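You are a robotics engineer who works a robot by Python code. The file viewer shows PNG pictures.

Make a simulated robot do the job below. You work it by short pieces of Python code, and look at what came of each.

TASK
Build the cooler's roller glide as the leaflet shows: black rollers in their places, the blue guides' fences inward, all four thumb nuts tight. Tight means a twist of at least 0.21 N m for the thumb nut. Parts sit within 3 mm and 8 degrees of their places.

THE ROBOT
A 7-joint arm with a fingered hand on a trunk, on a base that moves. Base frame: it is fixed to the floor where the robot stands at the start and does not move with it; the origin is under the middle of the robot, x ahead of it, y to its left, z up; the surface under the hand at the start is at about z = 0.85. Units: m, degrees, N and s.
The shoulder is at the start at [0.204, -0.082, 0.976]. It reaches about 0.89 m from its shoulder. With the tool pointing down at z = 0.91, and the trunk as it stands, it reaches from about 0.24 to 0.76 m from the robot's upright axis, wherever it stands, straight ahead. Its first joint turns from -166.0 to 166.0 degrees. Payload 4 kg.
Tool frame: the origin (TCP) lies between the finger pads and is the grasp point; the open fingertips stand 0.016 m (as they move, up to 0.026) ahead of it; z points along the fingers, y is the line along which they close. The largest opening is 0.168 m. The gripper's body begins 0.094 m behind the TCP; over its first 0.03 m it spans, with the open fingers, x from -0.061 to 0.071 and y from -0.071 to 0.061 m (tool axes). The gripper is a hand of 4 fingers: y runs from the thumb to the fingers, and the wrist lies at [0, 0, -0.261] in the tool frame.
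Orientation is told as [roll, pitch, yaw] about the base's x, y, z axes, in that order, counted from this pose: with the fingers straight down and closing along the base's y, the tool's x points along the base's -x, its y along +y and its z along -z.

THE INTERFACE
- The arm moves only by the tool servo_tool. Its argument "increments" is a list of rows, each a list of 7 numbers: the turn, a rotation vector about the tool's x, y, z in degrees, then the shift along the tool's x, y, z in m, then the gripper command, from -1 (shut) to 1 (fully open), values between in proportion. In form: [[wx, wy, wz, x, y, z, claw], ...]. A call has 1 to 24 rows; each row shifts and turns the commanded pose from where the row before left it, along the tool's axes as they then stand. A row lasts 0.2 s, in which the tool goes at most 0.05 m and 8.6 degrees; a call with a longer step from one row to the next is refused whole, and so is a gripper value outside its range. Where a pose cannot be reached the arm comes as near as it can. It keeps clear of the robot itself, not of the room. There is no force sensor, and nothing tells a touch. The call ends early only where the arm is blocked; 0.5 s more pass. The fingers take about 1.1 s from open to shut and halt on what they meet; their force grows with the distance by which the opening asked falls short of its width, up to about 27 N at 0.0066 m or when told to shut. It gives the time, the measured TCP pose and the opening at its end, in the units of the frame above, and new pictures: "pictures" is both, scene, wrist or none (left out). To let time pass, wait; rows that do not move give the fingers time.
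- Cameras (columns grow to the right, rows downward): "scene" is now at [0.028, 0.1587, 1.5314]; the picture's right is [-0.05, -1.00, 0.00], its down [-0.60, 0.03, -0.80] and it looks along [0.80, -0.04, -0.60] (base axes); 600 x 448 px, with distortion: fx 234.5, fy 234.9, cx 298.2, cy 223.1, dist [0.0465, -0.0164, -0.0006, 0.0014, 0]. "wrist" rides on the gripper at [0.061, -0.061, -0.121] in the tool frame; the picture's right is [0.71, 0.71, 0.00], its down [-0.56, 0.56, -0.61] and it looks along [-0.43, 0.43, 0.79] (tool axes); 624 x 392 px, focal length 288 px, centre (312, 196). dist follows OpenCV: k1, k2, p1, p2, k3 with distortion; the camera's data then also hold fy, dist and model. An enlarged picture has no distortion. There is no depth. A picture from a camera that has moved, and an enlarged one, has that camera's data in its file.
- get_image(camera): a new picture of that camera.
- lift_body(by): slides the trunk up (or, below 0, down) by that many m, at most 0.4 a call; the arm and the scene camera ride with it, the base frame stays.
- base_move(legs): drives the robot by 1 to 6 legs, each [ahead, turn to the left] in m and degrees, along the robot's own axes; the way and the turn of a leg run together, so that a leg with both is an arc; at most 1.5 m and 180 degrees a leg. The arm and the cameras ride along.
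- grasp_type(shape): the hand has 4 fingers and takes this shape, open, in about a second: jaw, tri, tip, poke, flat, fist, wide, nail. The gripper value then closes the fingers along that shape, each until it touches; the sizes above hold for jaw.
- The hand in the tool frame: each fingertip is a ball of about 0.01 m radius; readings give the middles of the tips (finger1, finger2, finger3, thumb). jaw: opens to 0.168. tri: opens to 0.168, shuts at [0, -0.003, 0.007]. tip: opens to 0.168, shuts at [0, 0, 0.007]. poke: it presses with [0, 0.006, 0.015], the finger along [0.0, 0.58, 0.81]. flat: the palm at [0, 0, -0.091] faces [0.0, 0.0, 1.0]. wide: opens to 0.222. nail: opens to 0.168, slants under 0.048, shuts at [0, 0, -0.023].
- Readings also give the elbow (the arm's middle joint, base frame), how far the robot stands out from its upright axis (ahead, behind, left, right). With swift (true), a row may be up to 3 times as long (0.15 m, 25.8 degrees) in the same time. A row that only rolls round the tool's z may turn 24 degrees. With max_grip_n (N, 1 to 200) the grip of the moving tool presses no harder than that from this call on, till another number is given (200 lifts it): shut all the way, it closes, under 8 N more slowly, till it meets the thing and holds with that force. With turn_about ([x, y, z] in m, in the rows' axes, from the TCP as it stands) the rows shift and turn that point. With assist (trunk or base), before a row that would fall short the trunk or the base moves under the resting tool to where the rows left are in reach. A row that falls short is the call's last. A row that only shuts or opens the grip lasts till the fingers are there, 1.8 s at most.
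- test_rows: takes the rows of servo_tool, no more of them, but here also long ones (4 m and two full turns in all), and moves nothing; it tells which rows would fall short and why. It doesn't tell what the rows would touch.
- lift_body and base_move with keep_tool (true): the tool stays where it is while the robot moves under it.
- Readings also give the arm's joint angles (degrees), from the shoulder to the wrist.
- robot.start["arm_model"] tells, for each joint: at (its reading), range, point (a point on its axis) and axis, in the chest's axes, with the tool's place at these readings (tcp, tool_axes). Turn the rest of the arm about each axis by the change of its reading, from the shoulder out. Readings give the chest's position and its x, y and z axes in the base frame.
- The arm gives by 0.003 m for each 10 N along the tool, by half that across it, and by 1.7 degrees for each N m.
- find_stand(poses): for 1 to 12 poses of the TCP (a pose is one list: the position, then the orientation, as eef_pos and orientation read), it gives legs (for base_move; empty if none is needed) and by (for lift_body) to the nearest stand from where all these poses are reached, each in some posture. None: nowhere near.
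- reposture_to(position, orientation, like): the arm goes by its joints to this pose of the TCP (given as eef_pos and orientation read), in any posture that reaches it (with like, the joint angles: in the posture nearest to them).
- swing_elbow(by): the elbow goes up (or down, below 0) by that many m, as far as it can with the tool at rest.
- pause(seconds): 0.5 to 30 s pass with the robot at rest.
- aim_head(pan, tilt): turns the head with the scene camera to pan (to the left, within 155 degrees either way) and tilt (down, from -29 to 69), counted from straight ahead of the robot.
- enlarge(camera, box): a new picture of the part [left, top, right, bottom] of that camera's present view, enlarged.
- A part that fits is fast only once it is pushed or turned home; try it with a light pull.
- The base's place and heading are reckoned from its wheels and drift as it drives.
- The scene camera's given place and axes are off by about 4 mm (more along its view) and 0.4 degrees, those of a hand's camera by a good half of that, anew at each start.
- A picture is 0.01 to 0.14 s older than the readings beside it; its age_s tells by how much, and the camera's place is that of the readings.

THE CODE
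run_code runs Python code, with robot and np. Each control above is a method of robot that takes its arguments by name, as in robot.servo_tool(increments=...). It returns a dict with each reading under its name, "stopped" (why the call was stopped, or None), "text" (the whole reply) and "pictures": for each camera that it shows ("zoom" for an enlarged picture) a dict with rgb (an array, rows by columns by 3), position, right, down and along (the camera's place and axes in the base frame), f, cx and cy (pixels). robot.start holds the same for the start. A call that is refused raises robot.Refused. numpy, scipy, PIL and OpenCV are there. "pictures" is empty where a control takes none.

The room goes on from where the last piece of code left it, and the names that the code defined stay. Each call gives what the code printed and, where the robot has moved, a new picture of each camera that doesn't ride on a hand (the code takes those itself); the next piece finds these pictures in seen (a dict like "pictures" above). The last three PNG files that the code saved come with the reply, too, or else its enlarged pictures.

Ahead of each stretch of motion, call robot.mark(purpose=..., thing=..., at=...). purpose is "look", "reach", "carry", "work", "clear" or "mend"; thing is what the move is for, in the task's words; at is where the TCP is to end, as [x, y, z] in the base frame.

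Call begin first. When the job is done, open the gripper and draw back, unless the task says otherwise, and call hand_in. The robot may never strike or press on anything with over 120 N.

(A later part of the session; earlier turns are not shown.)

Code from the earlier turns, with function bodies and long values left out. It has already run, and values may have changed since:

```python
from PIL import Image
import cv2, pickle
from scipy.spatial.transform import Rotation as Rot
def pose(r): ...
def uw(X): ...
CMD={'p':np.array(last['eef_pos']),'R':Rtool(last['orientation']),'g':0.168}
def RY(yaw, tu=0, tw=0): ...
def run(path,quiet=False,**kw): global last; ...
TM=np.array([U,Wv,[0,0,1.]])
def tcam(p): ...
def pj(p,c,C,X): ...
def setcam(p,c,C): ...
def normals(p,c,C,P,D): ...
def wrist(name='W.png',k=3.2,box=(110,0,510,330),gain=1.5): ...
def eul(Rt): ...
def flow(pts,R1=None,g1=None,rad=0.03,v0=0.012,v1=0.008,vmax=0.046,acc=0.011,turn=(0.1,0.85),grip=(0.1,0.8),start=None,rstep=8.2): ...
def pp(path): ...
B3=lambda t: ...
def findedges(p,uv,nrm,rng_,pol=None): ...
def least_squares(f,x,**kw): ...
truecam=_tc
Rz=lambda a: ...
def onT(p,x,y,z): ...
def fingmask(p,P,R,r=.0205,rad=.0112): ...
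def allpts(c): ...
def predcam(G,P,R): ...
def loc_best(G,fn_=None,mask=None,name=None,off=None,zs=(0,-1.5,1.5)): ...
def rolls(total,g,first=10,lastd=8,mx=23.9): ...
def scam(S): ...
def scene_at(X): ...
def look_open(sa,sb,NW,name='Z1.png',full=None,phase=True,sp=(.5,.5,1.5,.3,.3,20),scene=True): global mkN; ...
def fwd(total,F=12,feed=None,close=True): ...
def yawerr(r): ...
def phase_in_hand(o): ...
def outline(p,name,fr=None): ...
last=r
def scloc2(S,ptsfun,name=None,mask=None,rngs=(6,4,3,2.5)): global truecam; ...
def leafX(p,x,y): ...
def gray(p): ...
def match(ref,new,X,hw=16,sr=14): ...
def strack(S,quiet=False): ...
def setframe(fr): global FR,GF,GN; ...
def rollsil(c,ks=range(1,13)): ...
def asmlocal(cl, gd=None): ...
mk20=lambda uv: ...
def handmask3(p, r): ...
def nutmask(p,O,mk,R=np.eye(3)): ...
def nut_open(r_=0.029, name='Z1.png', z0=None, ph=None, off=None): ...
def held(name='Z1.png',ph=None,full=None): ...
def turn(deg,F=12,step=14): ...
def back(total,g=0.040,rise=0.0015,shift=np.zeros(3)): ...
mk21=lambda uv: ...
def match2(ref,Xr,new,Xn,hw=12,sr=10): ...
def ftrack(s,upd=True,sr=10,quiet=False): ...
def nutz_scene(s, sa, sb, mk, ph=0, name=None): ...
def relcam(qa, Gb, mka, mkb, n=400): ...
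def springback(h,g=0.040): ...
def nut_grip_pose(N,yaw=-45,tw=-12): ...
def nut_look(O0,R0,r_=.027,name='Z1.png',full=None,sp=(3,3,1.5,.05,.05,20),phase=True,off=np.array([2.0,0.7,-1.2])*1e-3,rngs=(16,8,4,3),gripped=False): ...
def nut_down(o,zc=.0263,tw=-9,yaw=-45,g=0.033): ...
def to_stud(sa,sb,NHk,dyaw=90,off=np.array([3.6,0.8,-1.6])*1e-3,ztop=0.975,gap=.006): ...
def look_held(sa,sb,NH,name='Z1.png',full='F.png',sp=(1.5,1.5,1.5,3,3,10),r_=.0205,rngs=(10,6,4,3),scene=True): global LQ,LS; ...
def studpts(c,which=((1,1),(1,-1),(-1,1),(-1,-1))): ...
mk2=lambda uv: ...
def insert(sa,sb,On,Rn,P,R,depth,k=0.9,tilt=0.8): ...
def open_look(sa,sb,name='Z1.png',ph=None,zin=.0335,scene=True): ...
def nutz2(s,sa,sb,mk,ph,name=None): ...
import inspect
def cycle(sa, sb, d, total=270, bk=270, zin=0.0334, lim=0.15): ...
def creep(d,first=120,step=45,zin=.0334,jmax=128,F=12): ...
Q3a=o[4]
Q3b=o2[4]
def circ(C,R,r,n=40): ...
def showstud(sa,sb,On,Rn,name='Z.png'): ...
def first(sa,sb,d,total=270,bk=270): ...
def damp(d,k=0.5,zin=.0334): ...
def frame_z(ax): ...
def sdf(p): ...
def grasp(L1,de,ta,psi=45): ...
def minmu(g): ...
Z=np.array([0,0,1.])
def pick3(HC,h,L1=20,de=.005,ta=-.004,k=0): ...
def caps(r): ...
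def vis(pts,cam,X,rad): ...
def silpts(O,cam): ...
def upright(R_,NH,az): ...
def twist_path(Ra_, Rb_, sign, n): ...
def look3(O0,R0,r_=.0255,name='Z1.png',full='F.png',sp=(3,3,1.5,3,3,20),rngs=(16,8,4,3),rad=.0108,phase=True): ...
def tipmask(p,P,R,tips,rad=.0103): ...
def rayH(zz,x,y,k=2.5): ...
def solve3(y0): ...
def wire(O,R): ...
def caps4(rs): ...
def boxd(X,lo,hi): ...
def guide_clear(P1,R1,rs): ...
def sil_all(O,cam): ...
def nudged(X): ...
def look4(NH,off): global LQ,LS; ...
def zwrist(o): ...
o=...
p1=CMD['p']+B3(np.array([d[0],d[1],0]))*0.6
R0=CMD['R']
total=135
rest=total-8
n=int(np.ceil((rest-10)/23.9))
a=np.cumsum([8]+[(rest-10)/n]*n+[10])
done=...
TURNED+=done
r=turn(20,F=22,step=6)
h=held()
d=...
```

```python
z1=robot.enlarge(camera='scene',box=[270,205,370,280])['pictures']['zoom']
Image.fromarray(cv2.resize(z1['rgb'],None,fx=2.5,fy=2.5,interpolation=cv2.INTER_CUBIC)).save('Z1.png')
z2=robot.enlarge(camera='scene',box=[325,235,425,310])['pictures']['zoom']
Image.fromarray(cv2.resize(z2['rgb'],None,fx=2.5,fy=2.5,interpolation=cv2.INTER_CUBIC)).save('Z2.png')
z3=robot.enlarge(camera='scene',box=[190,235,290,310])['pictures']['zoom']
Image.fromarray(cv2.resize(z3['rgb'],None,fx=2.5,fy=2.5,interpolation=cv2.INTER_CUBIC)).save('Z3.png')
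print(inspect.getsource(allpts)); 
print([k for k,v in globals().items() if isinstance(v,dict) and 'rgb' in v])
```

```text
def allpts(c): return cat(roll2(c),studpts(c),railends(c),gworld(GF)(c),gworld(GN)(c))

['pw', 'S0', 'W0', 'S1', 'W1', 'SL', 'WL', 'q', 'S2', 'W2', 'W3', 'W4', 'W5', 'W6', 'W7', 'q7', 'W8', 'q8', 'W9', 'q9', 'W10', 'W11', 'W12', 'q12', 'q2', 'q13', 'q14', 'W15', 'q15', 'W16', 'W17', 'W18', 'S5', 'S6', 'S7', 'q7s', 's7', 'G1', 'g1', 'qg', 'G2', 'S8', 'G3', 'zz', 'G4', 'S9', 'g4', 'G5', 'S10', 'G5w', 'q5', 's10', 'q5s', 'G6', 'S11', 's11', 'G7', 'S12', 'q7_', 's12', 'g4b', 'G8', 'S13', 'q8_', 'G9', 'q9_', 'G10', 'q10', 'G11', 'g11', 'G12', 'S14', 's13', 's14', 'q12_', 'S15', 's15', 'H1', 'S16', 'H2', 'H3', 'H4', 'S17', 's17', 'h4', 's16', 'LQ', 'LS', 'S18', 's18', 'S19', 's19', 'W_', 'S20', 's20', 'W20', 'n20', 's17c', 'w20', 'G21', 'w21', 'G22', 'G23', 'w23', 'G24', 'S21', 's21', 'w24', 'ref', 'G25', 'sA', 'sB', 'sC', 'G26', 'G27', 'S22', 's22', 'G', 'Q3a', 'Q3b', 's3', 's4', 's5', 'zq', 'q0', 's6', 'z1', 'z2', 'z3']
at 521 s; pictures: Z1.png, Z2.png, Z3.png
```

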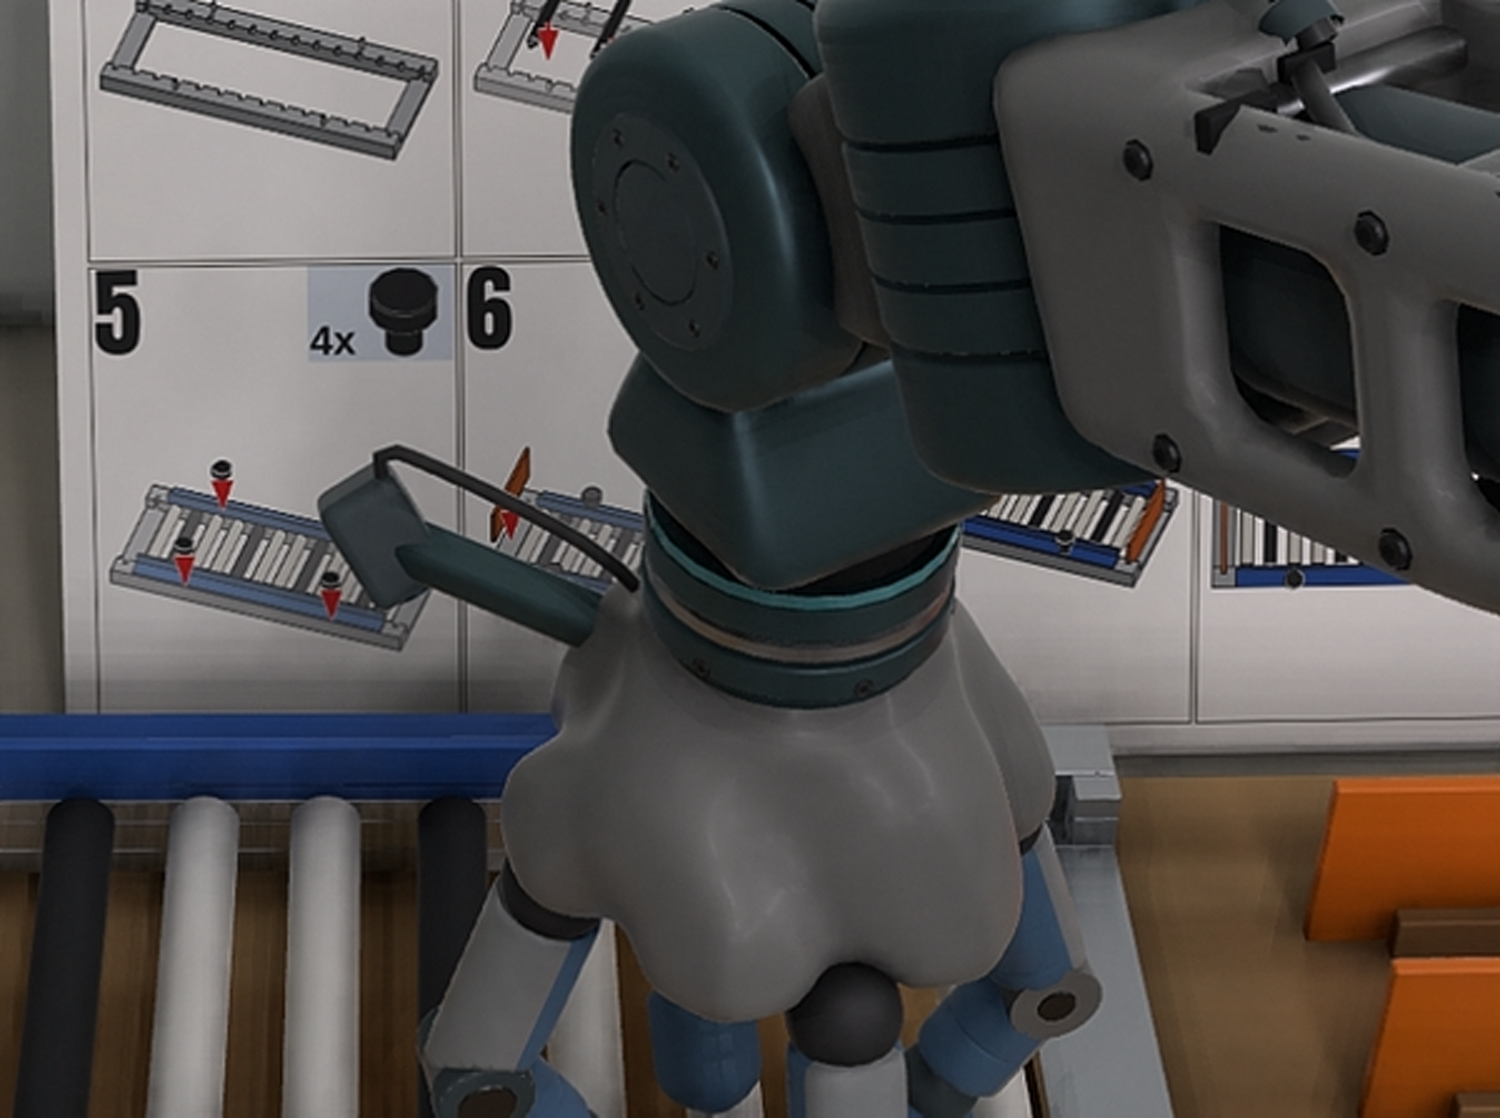

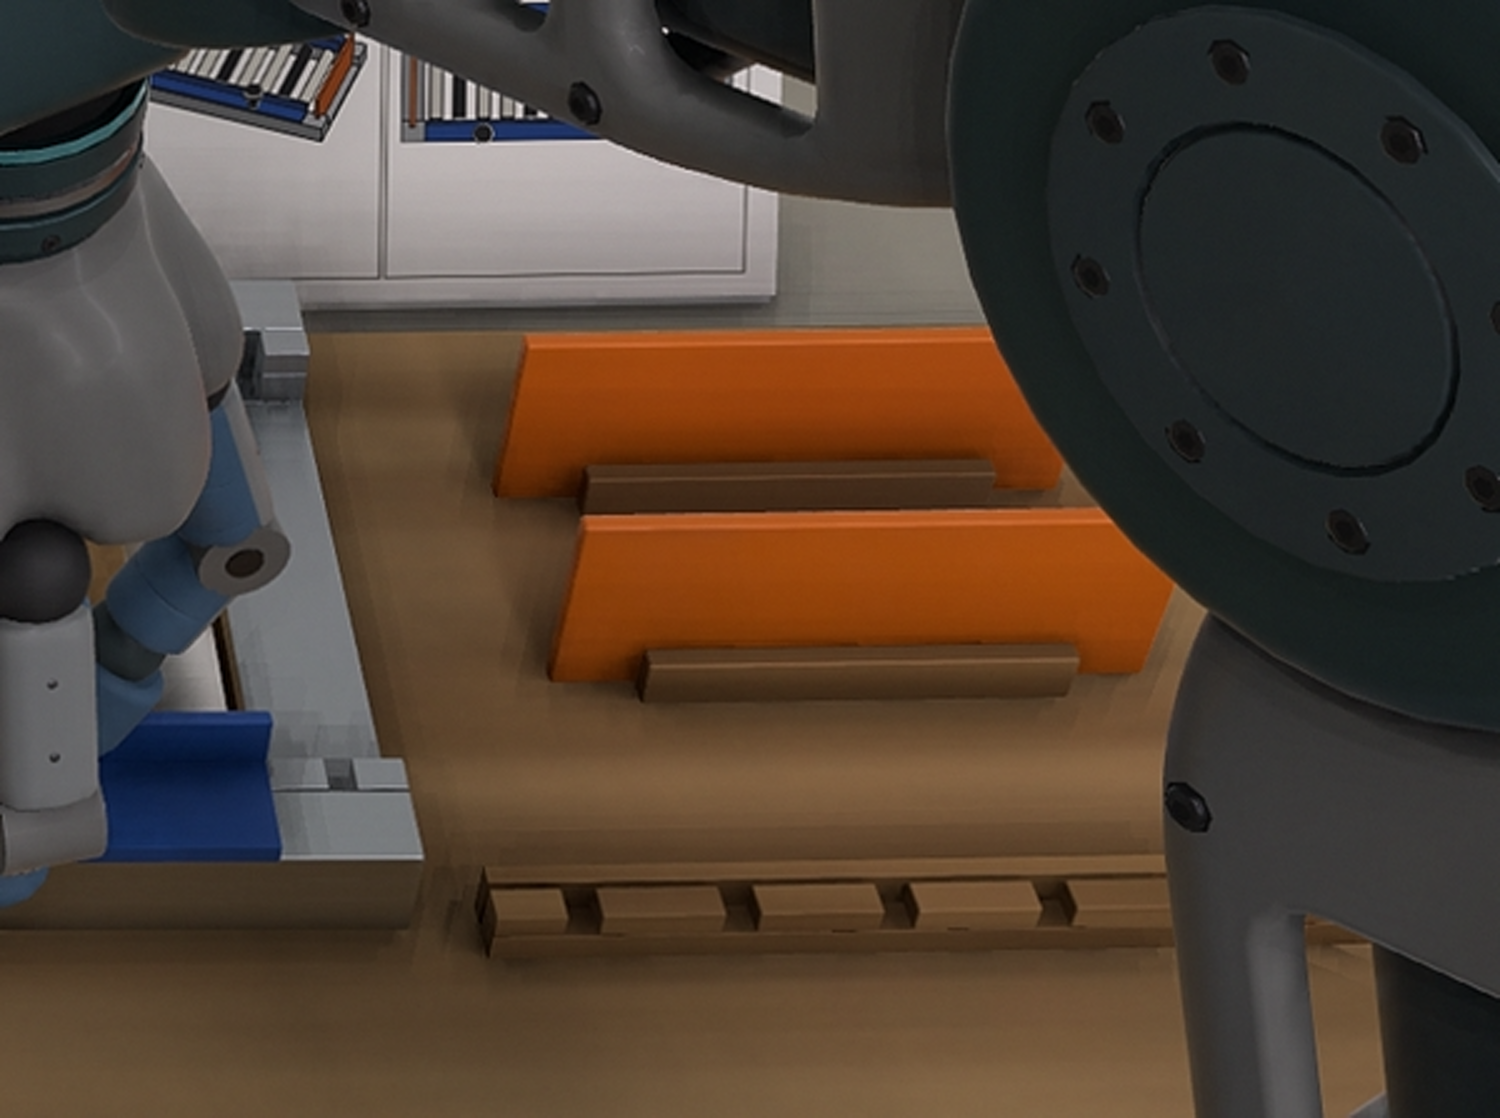

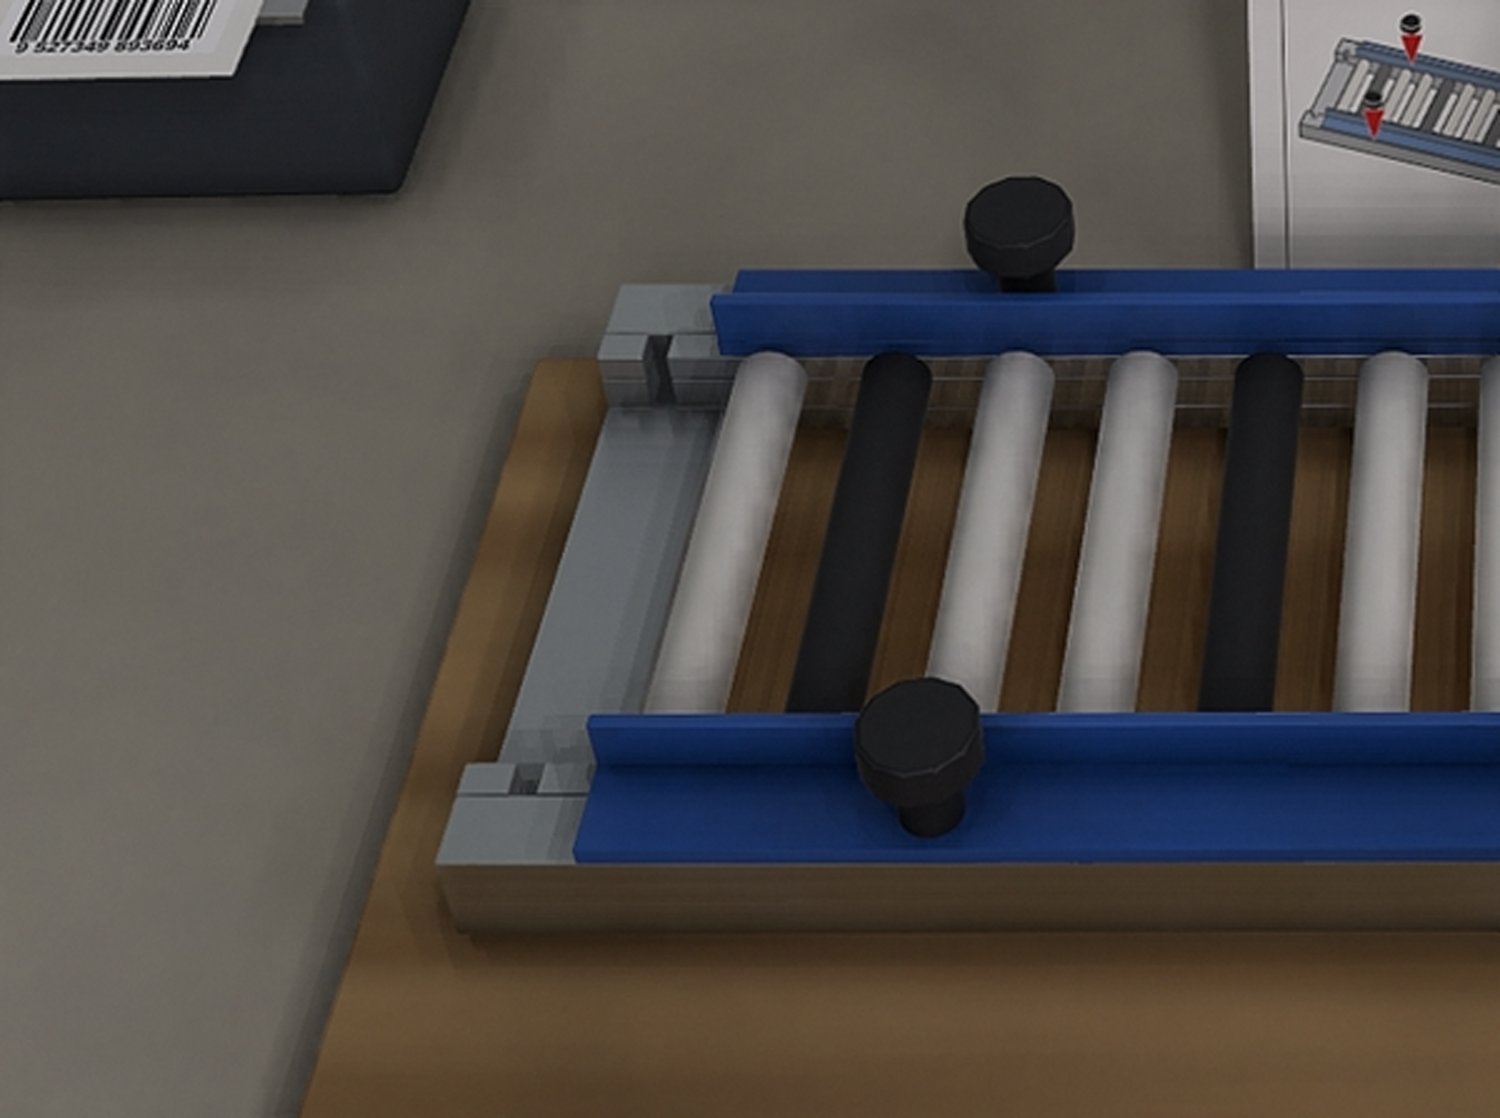

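```python
PD={'L':.0725,'T':.002,'H':.055,'c':.0006}
def plverts(d):
    # origin: middle of the top edge; x along the plate, y across, z up
    out=[]; c=d['c']
    for sx in (-1,1):
        for sy in (-1,1):
            for z_,sz in ((0,1),(-d['H'],-1)):
                v=np.array([sx*d['L'],sy*d['T'],z_]); s_=np.array([sx,sy,sz])
                for k in range(3):
                    e=s_*c; e=e.astype(float); e[k]=0; out.append(v-e)
    return np.array(out)
def hullsil(p,c,C,V,step):
    uv=pj(p,c,C,V); h=cv2.convexHull(uv.astype(np.float32),returnPoints=False).ravel(); cen=uv[h].mean(0); I=[];J=[];T=[];N=[]
    for a,b in zip(h,np.roll(h,-1)):
        d=uv[b]-uv[a]; L=np.linalg.norm(d)
        if L<6: continue
        n=np.array([d[1],-d[0]])/L; n*=np.sign(n@(uv[a]-cen)); k=max(3,min(40,int(L/step)))
        for t in np.linspace(3/L if L>20 else .3,1-3/L if L>20 else .7,k): I.append(a);J.append(b);T.append(t);N.append(n)
    return np.array(I),np.array(J),np.array(T),np.array(N)
def plfit(views,O0,R0,sp=(3,3,1,1,1,1),rngs=(14,8,4,3),dims=(),names=None,thr=.05,d0=None):
    d0=PD if d0 is None else d0; sp=np.r_[sp,[1.]*len(dims)]
    def un(x):
        d=dict(d0)
        for i,k in enumerate(dims): d[k]+=x[6+i]*1e-3
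        R=Rot.from_rotvec(np.radians(x[3:6])).as_matrix()@R0; O=O0+x[:3]*1e-3; return O,R,d,O+plverts(d)@R.T
    x=np.zeros(len(sp))
    for rng_ in rngs:
        V=un(x)[3]; obs=[]
        for p,mk in views:
            c,C=tcam(p); I,J,T,N=hullsil(p,c,C,V,6); uv=pj(p,c,C,V); q=uv[I]+(uv[J]-uv[I])*T[:,None]; H,W_=p['rgb'].shape[:2]
            v=(q[:,0]>4)&(q[:,0]<W_-5)&(q[:,1]>4)&(q[:,1]<H-5); I,J,T,N,q=I[v],J[v],T[v],N[v],q[v]
            e,ok,b=findedges(p,q,N,rng_ if p['f']<1300 else max(2.5,rng_*.5),np.full(len(q),3)); ok&=b>thr
            # the inner side has to be orange
            i=np.clip(np.round(e-N*2.5).astype(int),0,[W_-1,H-1]); col=p['rgb'][i[:,1],i[:,0]].astype(float)+3; ok&=(col[:,0]/col[:,1]>1.62)&(col[:,0]/col[:,2]>2.8)
            if mk: ok&=mk(q)
            obs.append((p,c,C,I[ok],J[ok],T[ok],N[ok],e[ok]))
        def rs(x):
            V=un(x)[3]; out=[]
            for p,c,C,I,J,T,N,e in obs:
                uv=pj(p,c,C,V); out.append(((uv[I]+(uv[J]-uv[I])*T[:,None]-e)*N).sum(1))
            return out
        sg=max(.6,rng_/4)
        def f(x):
            d=np.concatenate(rs(x))/sg; return np.r_[np.sign(d)*np.sqrt(np.log1p(d*d))*0.7,x/sp]
        s=least_squares(f,x,max_nfev=25); x=s.x
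    O,R,d,V=un(x); res=rs(x)
    print('plate: O',np.round(O*1000,2),'heading',round(np.degrees(np.arctan2(R[1,0],R[0,0])),2),'up',np.round(R[:,2],4),'shift',np.round(x,2),'sd',np.round(np.sqrt(np.diag(np.linalg.inv(s.jac.T@s.jac))),2),'inl',[(int((np.abs(r_)<1.2).sum()),len(r_)) for r_ in res])
    if names:
        for (p,c,C,I,J,T,N,e),r_,nm in zip(obs,res,names):
            if not nm: continue
            uv=pj(p,c,C,V); H,W_=p['rgb'].shape[:2]; lo=np.clip(uv.min(0)-60,0,[W_,H]); hi=np.clip(uv.max(0)+60,0,[W_,H]); k=min(1500/(hi[0]-lo[0]),1200/(hi[1]-lo[1]),6)
            im=cv2.warpAffine(p['rgb'],np.array([[k,0,-lo[0]*k],[0,k,-lo[1]*k]]),(int((hi[0]-lo[0])*k),int((hi[1]-lo[1])*k)),flags=cv2.INTER_CUBIC); im=(255*(im/255.)**.75).astype(np.uint8).copy()
            for q,d_ in zip(uv[I]+(uv[J]-uv[I])*T[:,None],r_): cv2.circle(im,tuple(np.round((q-lo)*k).astype(int)),2,(0,255,0) if abs(d_)<1.2 else (255,0,255),-1)
            Image.fromarray(im).save(nm)
    return (O,R,d) if dims else (O,R)
sp_=scene_at(np.array([.72,.13,.89]))
PN=plfit([(sp_,None)],np.array([.6945,.114,.9147]),Rz(90),sp=(3,3,.5,.1,.5,1),dims=('L','H'),names=['Z1.png'])
PF=plfit([(sp_,None)],np.array([.754,.114,.9147]),Rz(90),sp=(3,3,.5,.1,.5,1),dims=('L','H'),names=['Z2.png'])
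_=plfit([(Q3a,None)],PN[0],PN[1],sp=(3,3,.5,.1,.5,1),names=['Z3.png'])
```

```text
plate: O [691.82 114.97 914.63] heading 89.52 up [ 0.0007 -0.0001  1.    ] shift [-2.68  0.97 -0.07  0.01  0.04 -0.48  0.07  0.29] sd [1.   0.57 0.49 0.1  0.48 0.32 0.31 0.95] inl [(22, 23)]
plate: O [748.13 116.22 914.5 ] heading 89.42 up [-0.0007 -0.0002  1.    ] shift [-5.87  2.22 -0.2   0.01 -0.04 -0.58 -0.41  0.  ] sd [0.52 0.44 0.49 0.1  0.49 0.29 0.36 1.  ] inl [(43, 43)]
plate: O [693.57 113.47 914.6 ] heading 89.33 up [-0.0039  0.0001  1.    ] shift [ 1.75 -1.5  -0.03 -0.01 -0.26 -0.19] sd [0.66 0.29 0.48 0.09 0.36 0.2 ] inl [(45, 46)]
at 521 s; pictures: Z1.png, Z2.png, Z3.png
```

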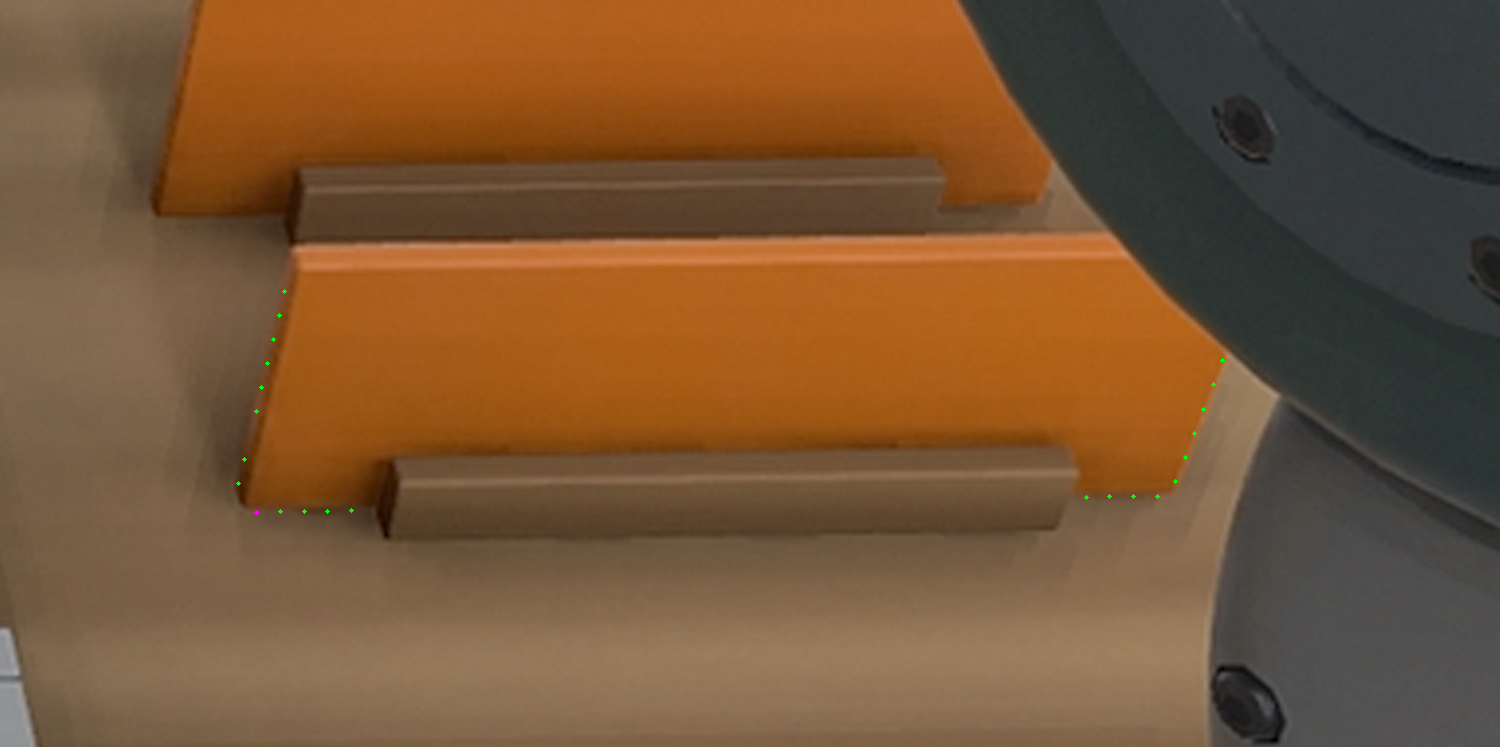

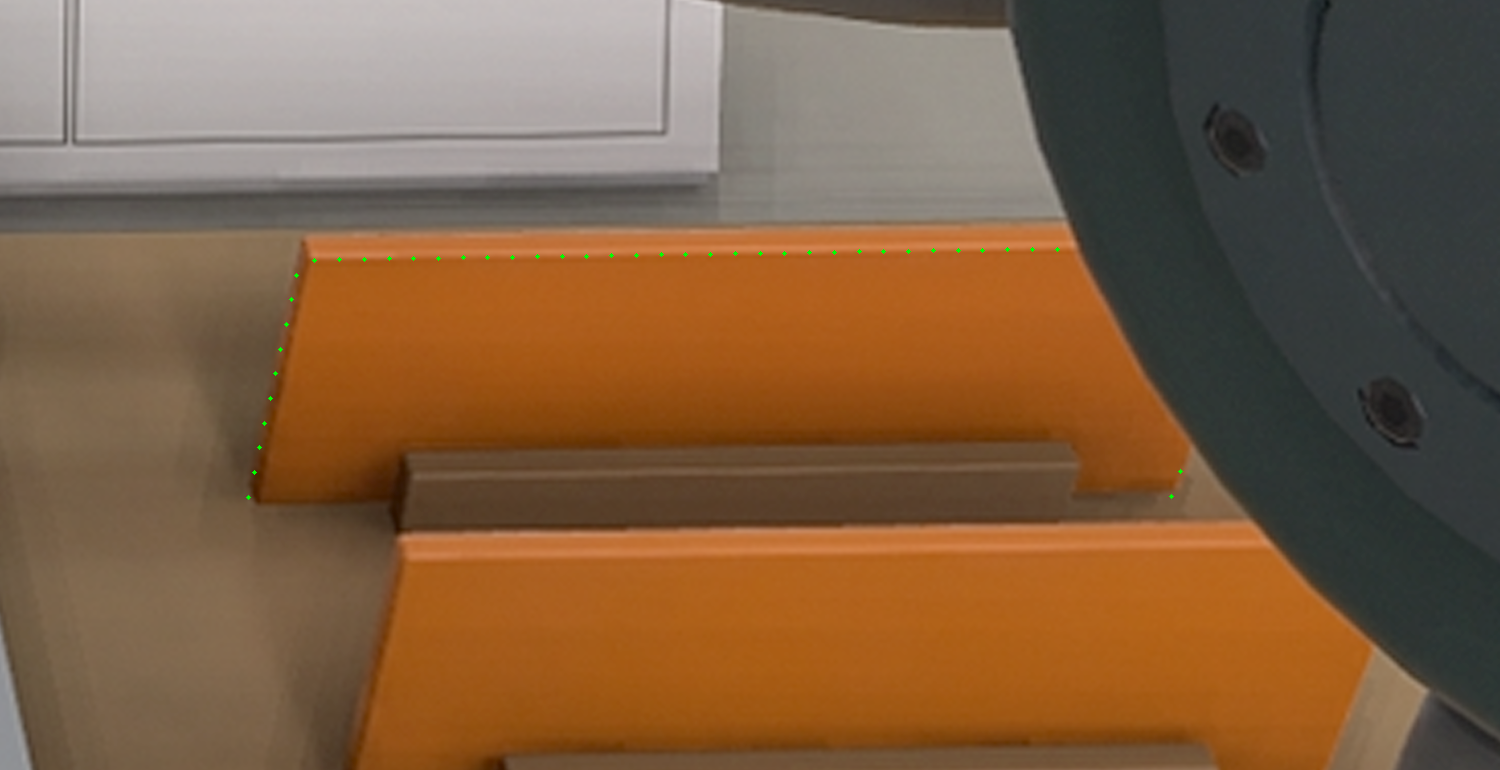

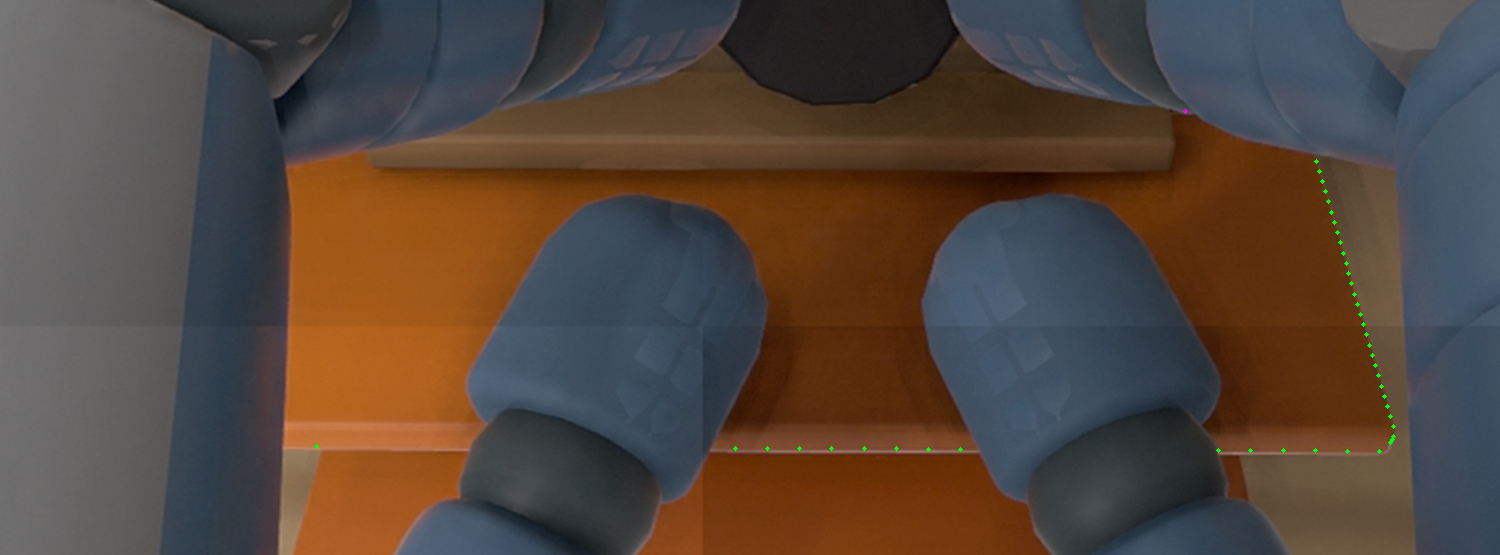

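```python
src=inspect.getsource(plfit).replace("np.full(len(q),3)","np.zeros(len(q),int)").replace("(col[:,0]/col[:,1]>1.62)&(col[:,0]/col[:,2]>2.8)","(col[:,0]/col[:,1]>1.55)&(col[:,0]/col[:,2]>2.3)")
PLSRC=src; exec(src)
PN=plfit([(sp_,None)],np.array([.6925,.115,.9147]),Rz(89.4),sp=(3,3,.5,.1,.5,1),dims=('L','H'),names=['Z1.png'],rngs=(8,6,4,3))
PF=plfit([(sp_,None)],np.array([.7525,.114,.9147]),Rz(89.4),sp=(3,3,.5,.1,.5,1),dims=('L','H'),names=['Z2.png'],rngs=(8,6,4,3))
_=plfit([(Q3a,None),(Q3b,None)],PN[0],PN[1],sp=(3,3,2,.1,.5,1),names=[None,'Z3.png'],rngs=(8,6,4,3))
```

```text
plate: O [693.06 114.19 914.75] heading 89.34 up [0.0045 0.     1.    ] shift [ 0.56 -0.81  0.05 -0.    0.26 -0.06 -0.01  0.89] sd [0.47 0.34 0.49 0.1  0.43 0.19 0.24 0.54] inl [(58, 62)]
plate: O [753.02 113.73 914.73] heading 89.1 up [ 0.0027 -0.0001  1.    ] shift [ 0.52 -0.27  0.03  0.01  0.15 -0.3  -0.09  0.67] sd [0.52 0.42 0.49 0.1  0.45 0.24 0.32 0.54] inl [(53, 53)]
plate: O [696.2  114.46 912.53] heading 89.21 up [0.0201 0.001  0.9998] shift [ 3.14  0.27 -2.21 -0.06  0.89 -0.14] sd [0.62 0.25 0.41 0.09 0.27 0.17] inl [(49, 50), (19, 24)]
at 521 s; pictures: Z1.png, Z2.png, Z3.png
```

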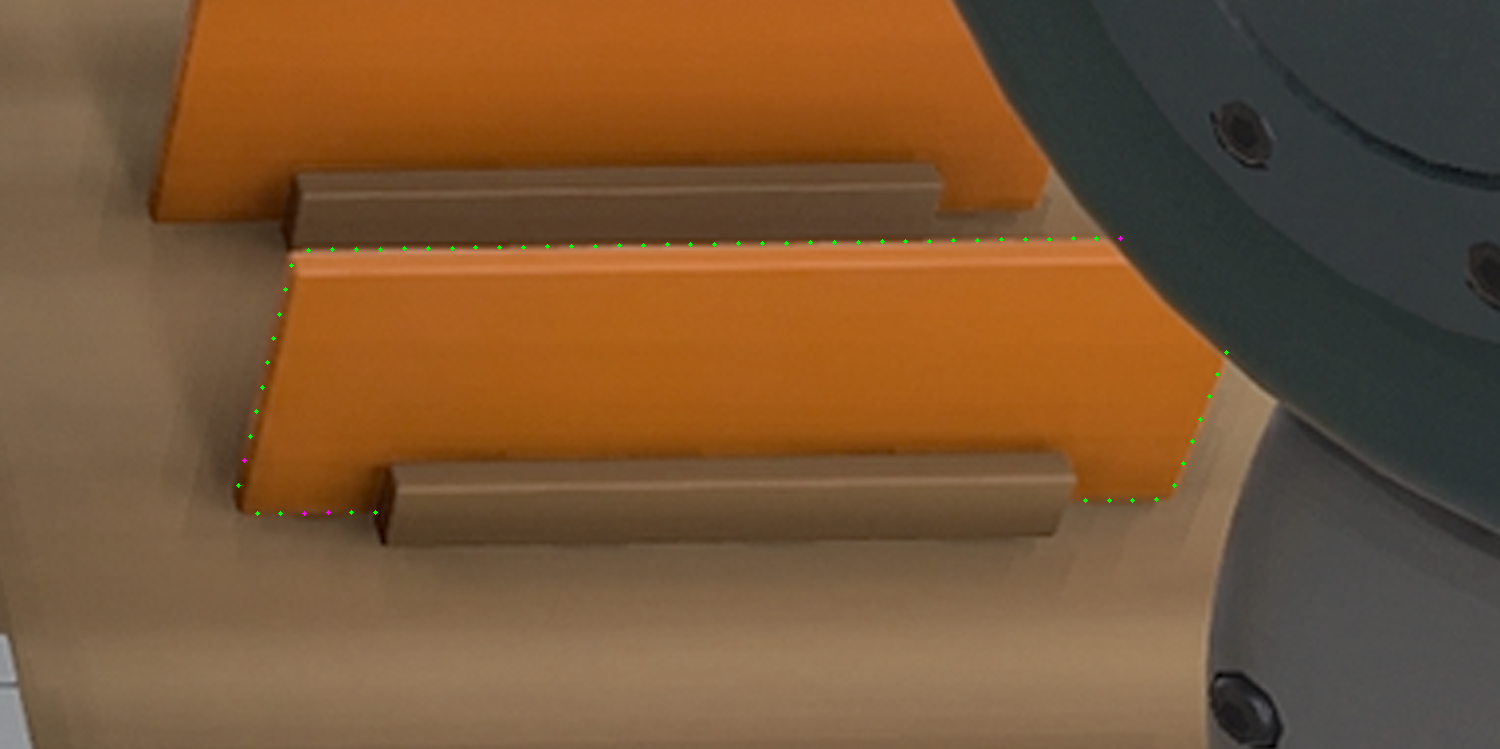

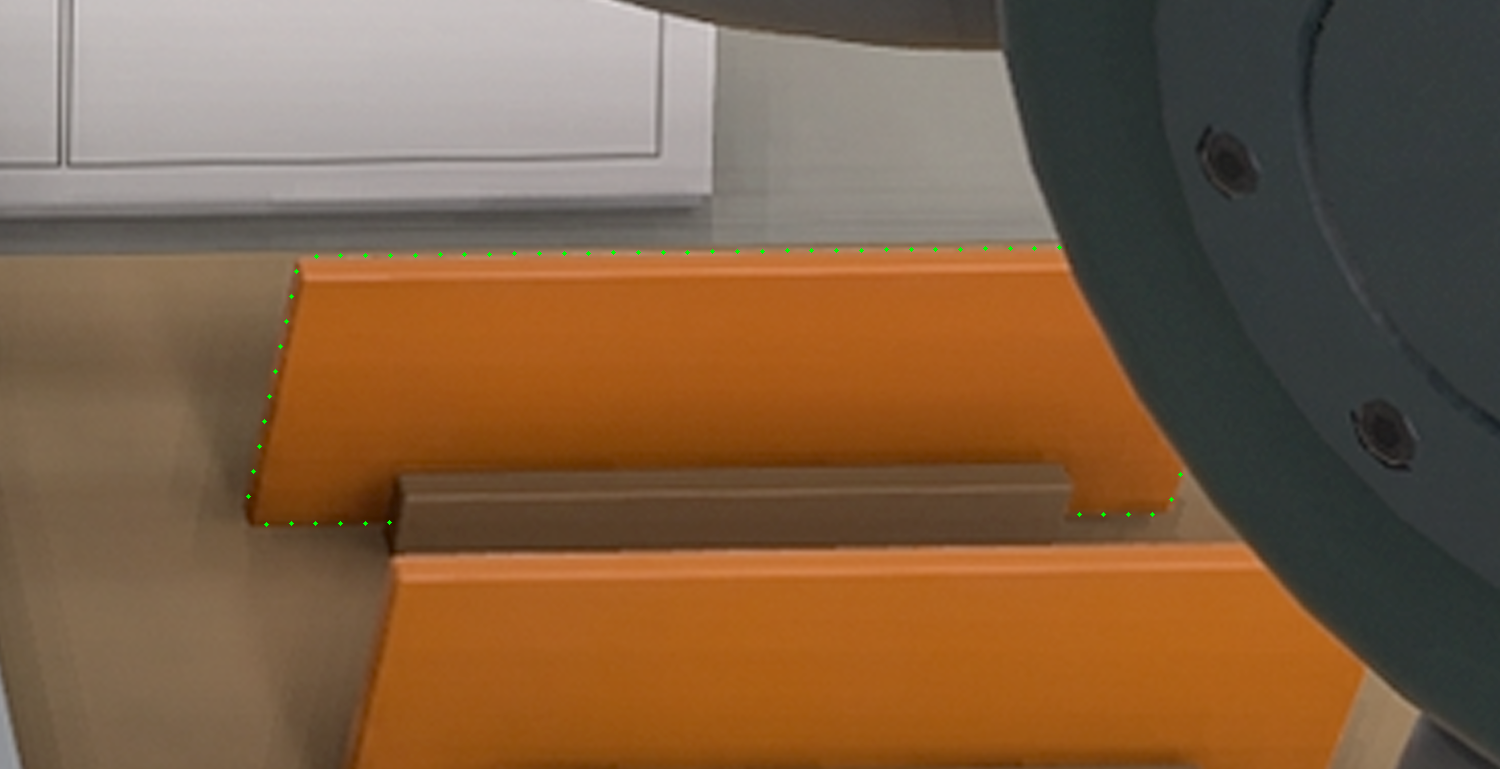

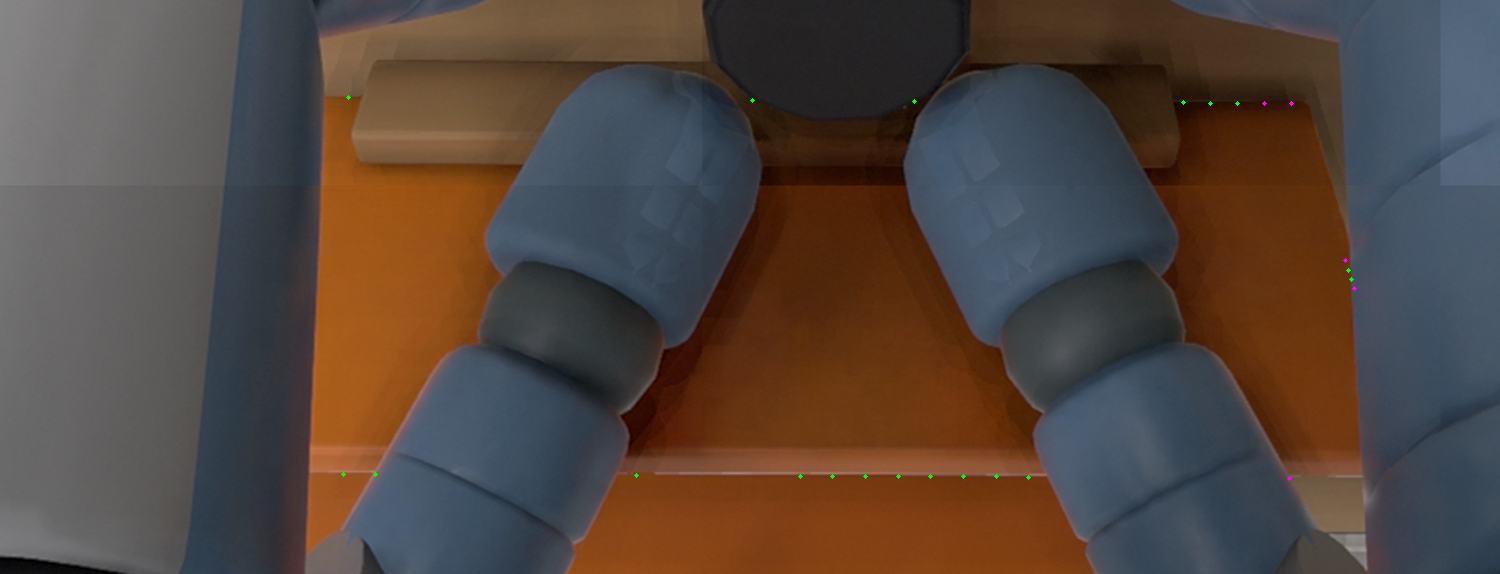

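```python
PD['H']=.0553
OFFP=np.array([1.5,0.8,-0.5])*1e-3
PN=(PN[0],Rz(89.3)); PF=(PF[0],Rz(89.2))
Pg=PN[0]+Z*(-.013+.0063); Rg=RY(224.3)
robot.mark(purpose='reach',thing='orange end plate',at=[float(x) for x in B3(Pg)])
hov=B3(Pg+Z*.032-OFFP); a=CMD['p'].copy(); a[2]=.968; b=hov.copy(); b[2]=.968
path=flow([a,b,hov],Rg,0.026,rad=0.025,v0=0.007,v1=0.008,turn=(0.2,0.85),grip=(0.3,0.8)); pp(path)
r=run(path)
G=wrist('F.png',box=(0,0,624,330),gain=1.2); Rr=TM@pose(last)[1]; P=TM@CMD['p']+OFFP; q=setcam(G,*truecam(predcam(G,P,Rr)))
o=plfit([(q,handmask3(q,.023))],PN[0],PN[1],sp=(3,3,1.5,.1,.3,1),names=['Z1.png'],rngs=(24,12,6,3),dims=('T',))
print('in hand',np.round((o[0]-P)*1000,2))
```

```text
11 rows
[[633. 633. 639. 649. 659. 670. 679. 686. 690. 692. 692.]
 [345. 344. 322. 283. 240. 198. 164. 136. 118. 114. 113.]
 [934. 953. 968. 968. 968. 968. 968. 968. 960. 947. 941.]]
t 523.0 uwz [688.2 113.  940.6] rot(u,w,z) [   0.29    0.28 -136.1 ] err mm [-3.4 -0.3  0.1] deg [ 0.29  0.28 -0.4 ] open 0.0273 stop None
   q [56.5, -51.8, 25.6, 86.6, -0.7, 68.0, 43.3] tips [[0.0225, 0.0, 0.0069], [-0.0006, 0.0232, 0.0059], [-0.0216, -0.0001, 0.0061], [0.0004, -0.0226, 0.0058]] chest z 1.0567
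plate: O [694.51 114.38 914.75] heading 89.59 up [-0.0004 -0.      1.    ] shift [ 1.45  0.19  0.01  0.   -0.02  0.29 -1.82] sd [0.12 3.   1.5  0.1  0.3  0.09 0.1 ] inl [(17, 17)]
in hand [  1.45   0.19 -25.29]
at 523 s; pictures: scene, F.png, Z1.png
```

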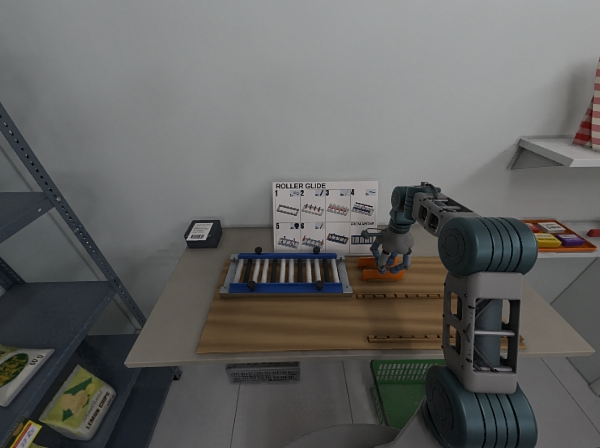

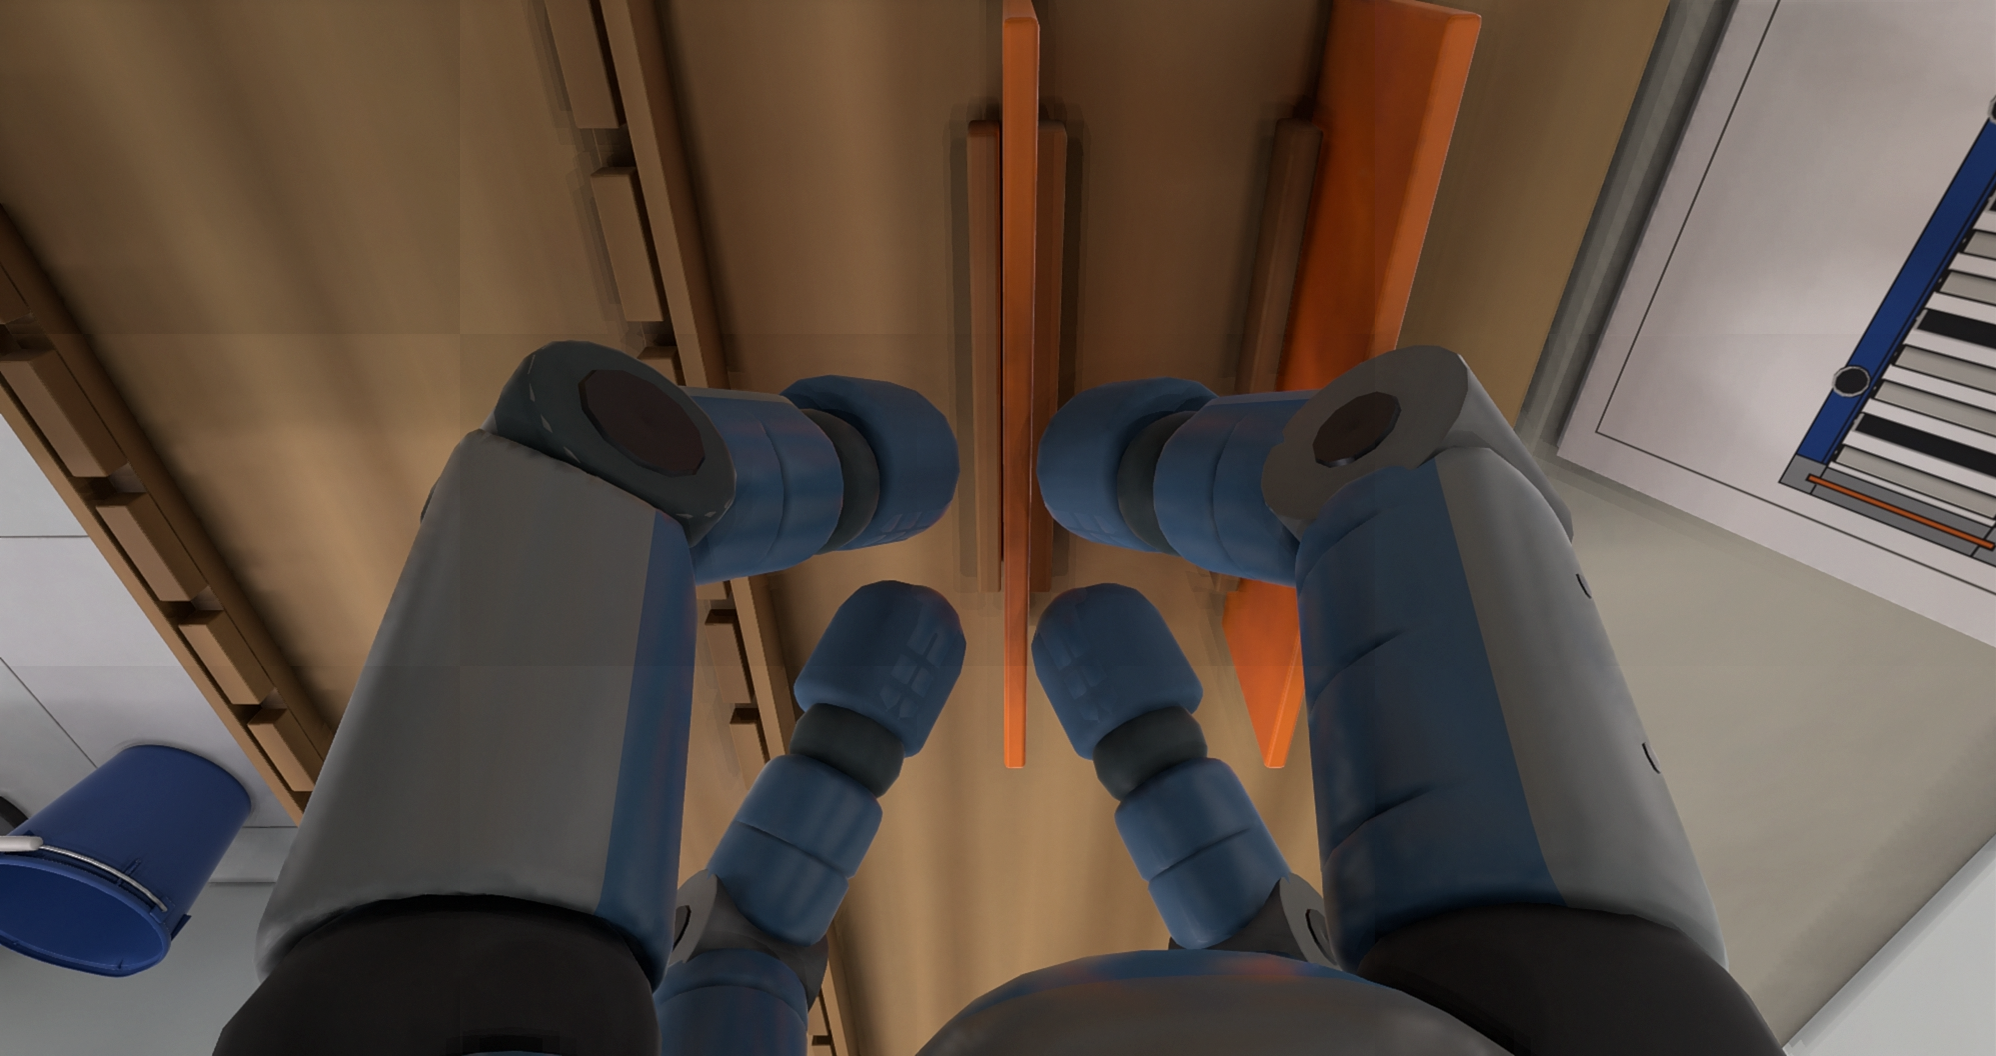

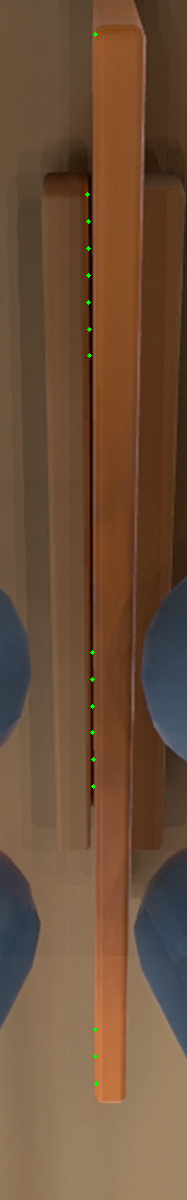

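```python
def topfit(q,O0,R0,mk=None,name='Z1.png',rngs=(6,4,3),freeT=False,freeL=False,sp=(3,3,2,.3,1)):
    # the plate's top face in a wrist picture: shift, pitch in its plane, yaw
    c,C=tcam(q); sp=np.r_[sp,1. if freeT else .01,1. if freeL else .01]; x=np.zeros(7)
    xs=np.linspace(-.068,.068,46); loc=[(a,s,0) for s in (-1,1) for a in xs]
    def pts(x):
        R=Rz(x[4])@R0@Rot.from_rotvec([0,np.radians(x[3]),0]).as_matrix(); O=O0+x[:3]*1e-3; T=PD['T']+x[5]*1e-3; L=PD['L']+x[6]*1e-3
        A=[[a,s*T,-.0006] for s in (-1,1) for a in xs]; D=[[1,0,0]]*len(A)
        cl=R.T@(c-O); sn=np.sign(cl[0])
        A+=[[-sn*(L-.0003),y_,-.0003] for y_ in (-.0007,-.0003,0,.0003,.0007)]+[[sn*(L-.0003),y_,-.0003] for y_ in (-.0007,-.0003,0,.0003,.0007)]; D+=[[0,1,0]]*10
        return O+np.array(A)@R.T,np.array(D,float)@R.T,O,R
    for rng_ in rngs:
        X,D,O,R=pts(x); uv,n=normals(q,c,C,X,D); e,ok,b=findedges(q,uv,n,rng_,np.zeros(len(uv),int)); ok&=b>.03
        if mk: ok&=mk(uv)
        sg=max(.6,rng_/4); rs=lambda x:((pj(q,c,C,pts(x)[0])-e)*n).sum(1)[ok]
        def f(x):
            d=rs(x)/sg; return np.r_[np.sign(d)*np.sqrt(np.log1p(d*d))*0.7,x/sp]
        s=least_squares(f,x,max_nfev=25); x=s.x
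    X,D,O,R=pts(x); r_=rs(x); uv=pj(q,c,C,X)
    print('top: O',np.round(O*1000,2),'heading',round(np.degrees(np.arctan2(R[1,0],R[0,0])),2),'shift',np.round(x,2),'sd',np.round(np.sqrt(np.diag(np.linalg.inv(s.jac.T@s.jac))),2),'inl',int((np.abs(r_)<1.2).sum()),len(r_),'ends',int(ok[-10:-5].sum()),int(ok[-5:].sum()))
    if name:
        x0=int(uv[:,0].mean())-40; ims=[]; y0=int(max(0,uv[:,1].min()-20)); hh=int((uv[:,1].max()+20-y0)/4)+1; k=5
        for j in range(4):
            yy=y0+j*hh; im=cv2.warpAffine(q['rgb'],np.array([[k,0,-x0*k],[0,k,-yy*k]],float),(80*k,hh*k),flags=cv2.INTER_CUBIC); im=(255*(im/255.)**.75).astype(np.uint8).copy()
            for a,d_ in zip(uv[ok],r_): cv2.circle(im,tuple(np.round((a-[x0,yy])*k).astype(int)),2,(0,255,0) if abs(d_)<1.2 else (255,0,255),-1)
            ims.append(im)
        Image.fromarray(np.hstack(ims)).save(name)
    return O,R
A=onT(q,1021,17,.9147); B=onT(q,1015,767,.9147); print(A*1000,B*1000,np.linalg.norm(A-B),np.linalg.norm(onT(q,1004,60,.9147)-onT(q,1039,60,.9147)))
o=topfit(q,(A+B)/2,Rz(np.degrees(np.arctan2(*(A-B)[[1,0]]))),mk=handmask3(q,.0215),freeT=True,rngs=(4,3,3))
print('in hand',np.round((o[0]-P)*1000,2),'hand yaw',eul(Rr))
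```

```text
[697.727  188.6128 914.7   ] [695.9647  45.2313 914.7   ] 0.14339229578499096 0.004784656732385978
top: O [696.83 117.27 914.58] heading 89.3 shift [-0.02  0.35 -0.12 -0.05  0.    0.56 -0.  ] sd [0.03 1.74 1.64 0.3  0.04 0.04 0.01] inl 73 86 ends 5 0
in hand [  3.76   3.08 -25.47] hand yaw [   0.2882    0.2774 -136.1007]
at 523 s; pictures: Z1.png
```

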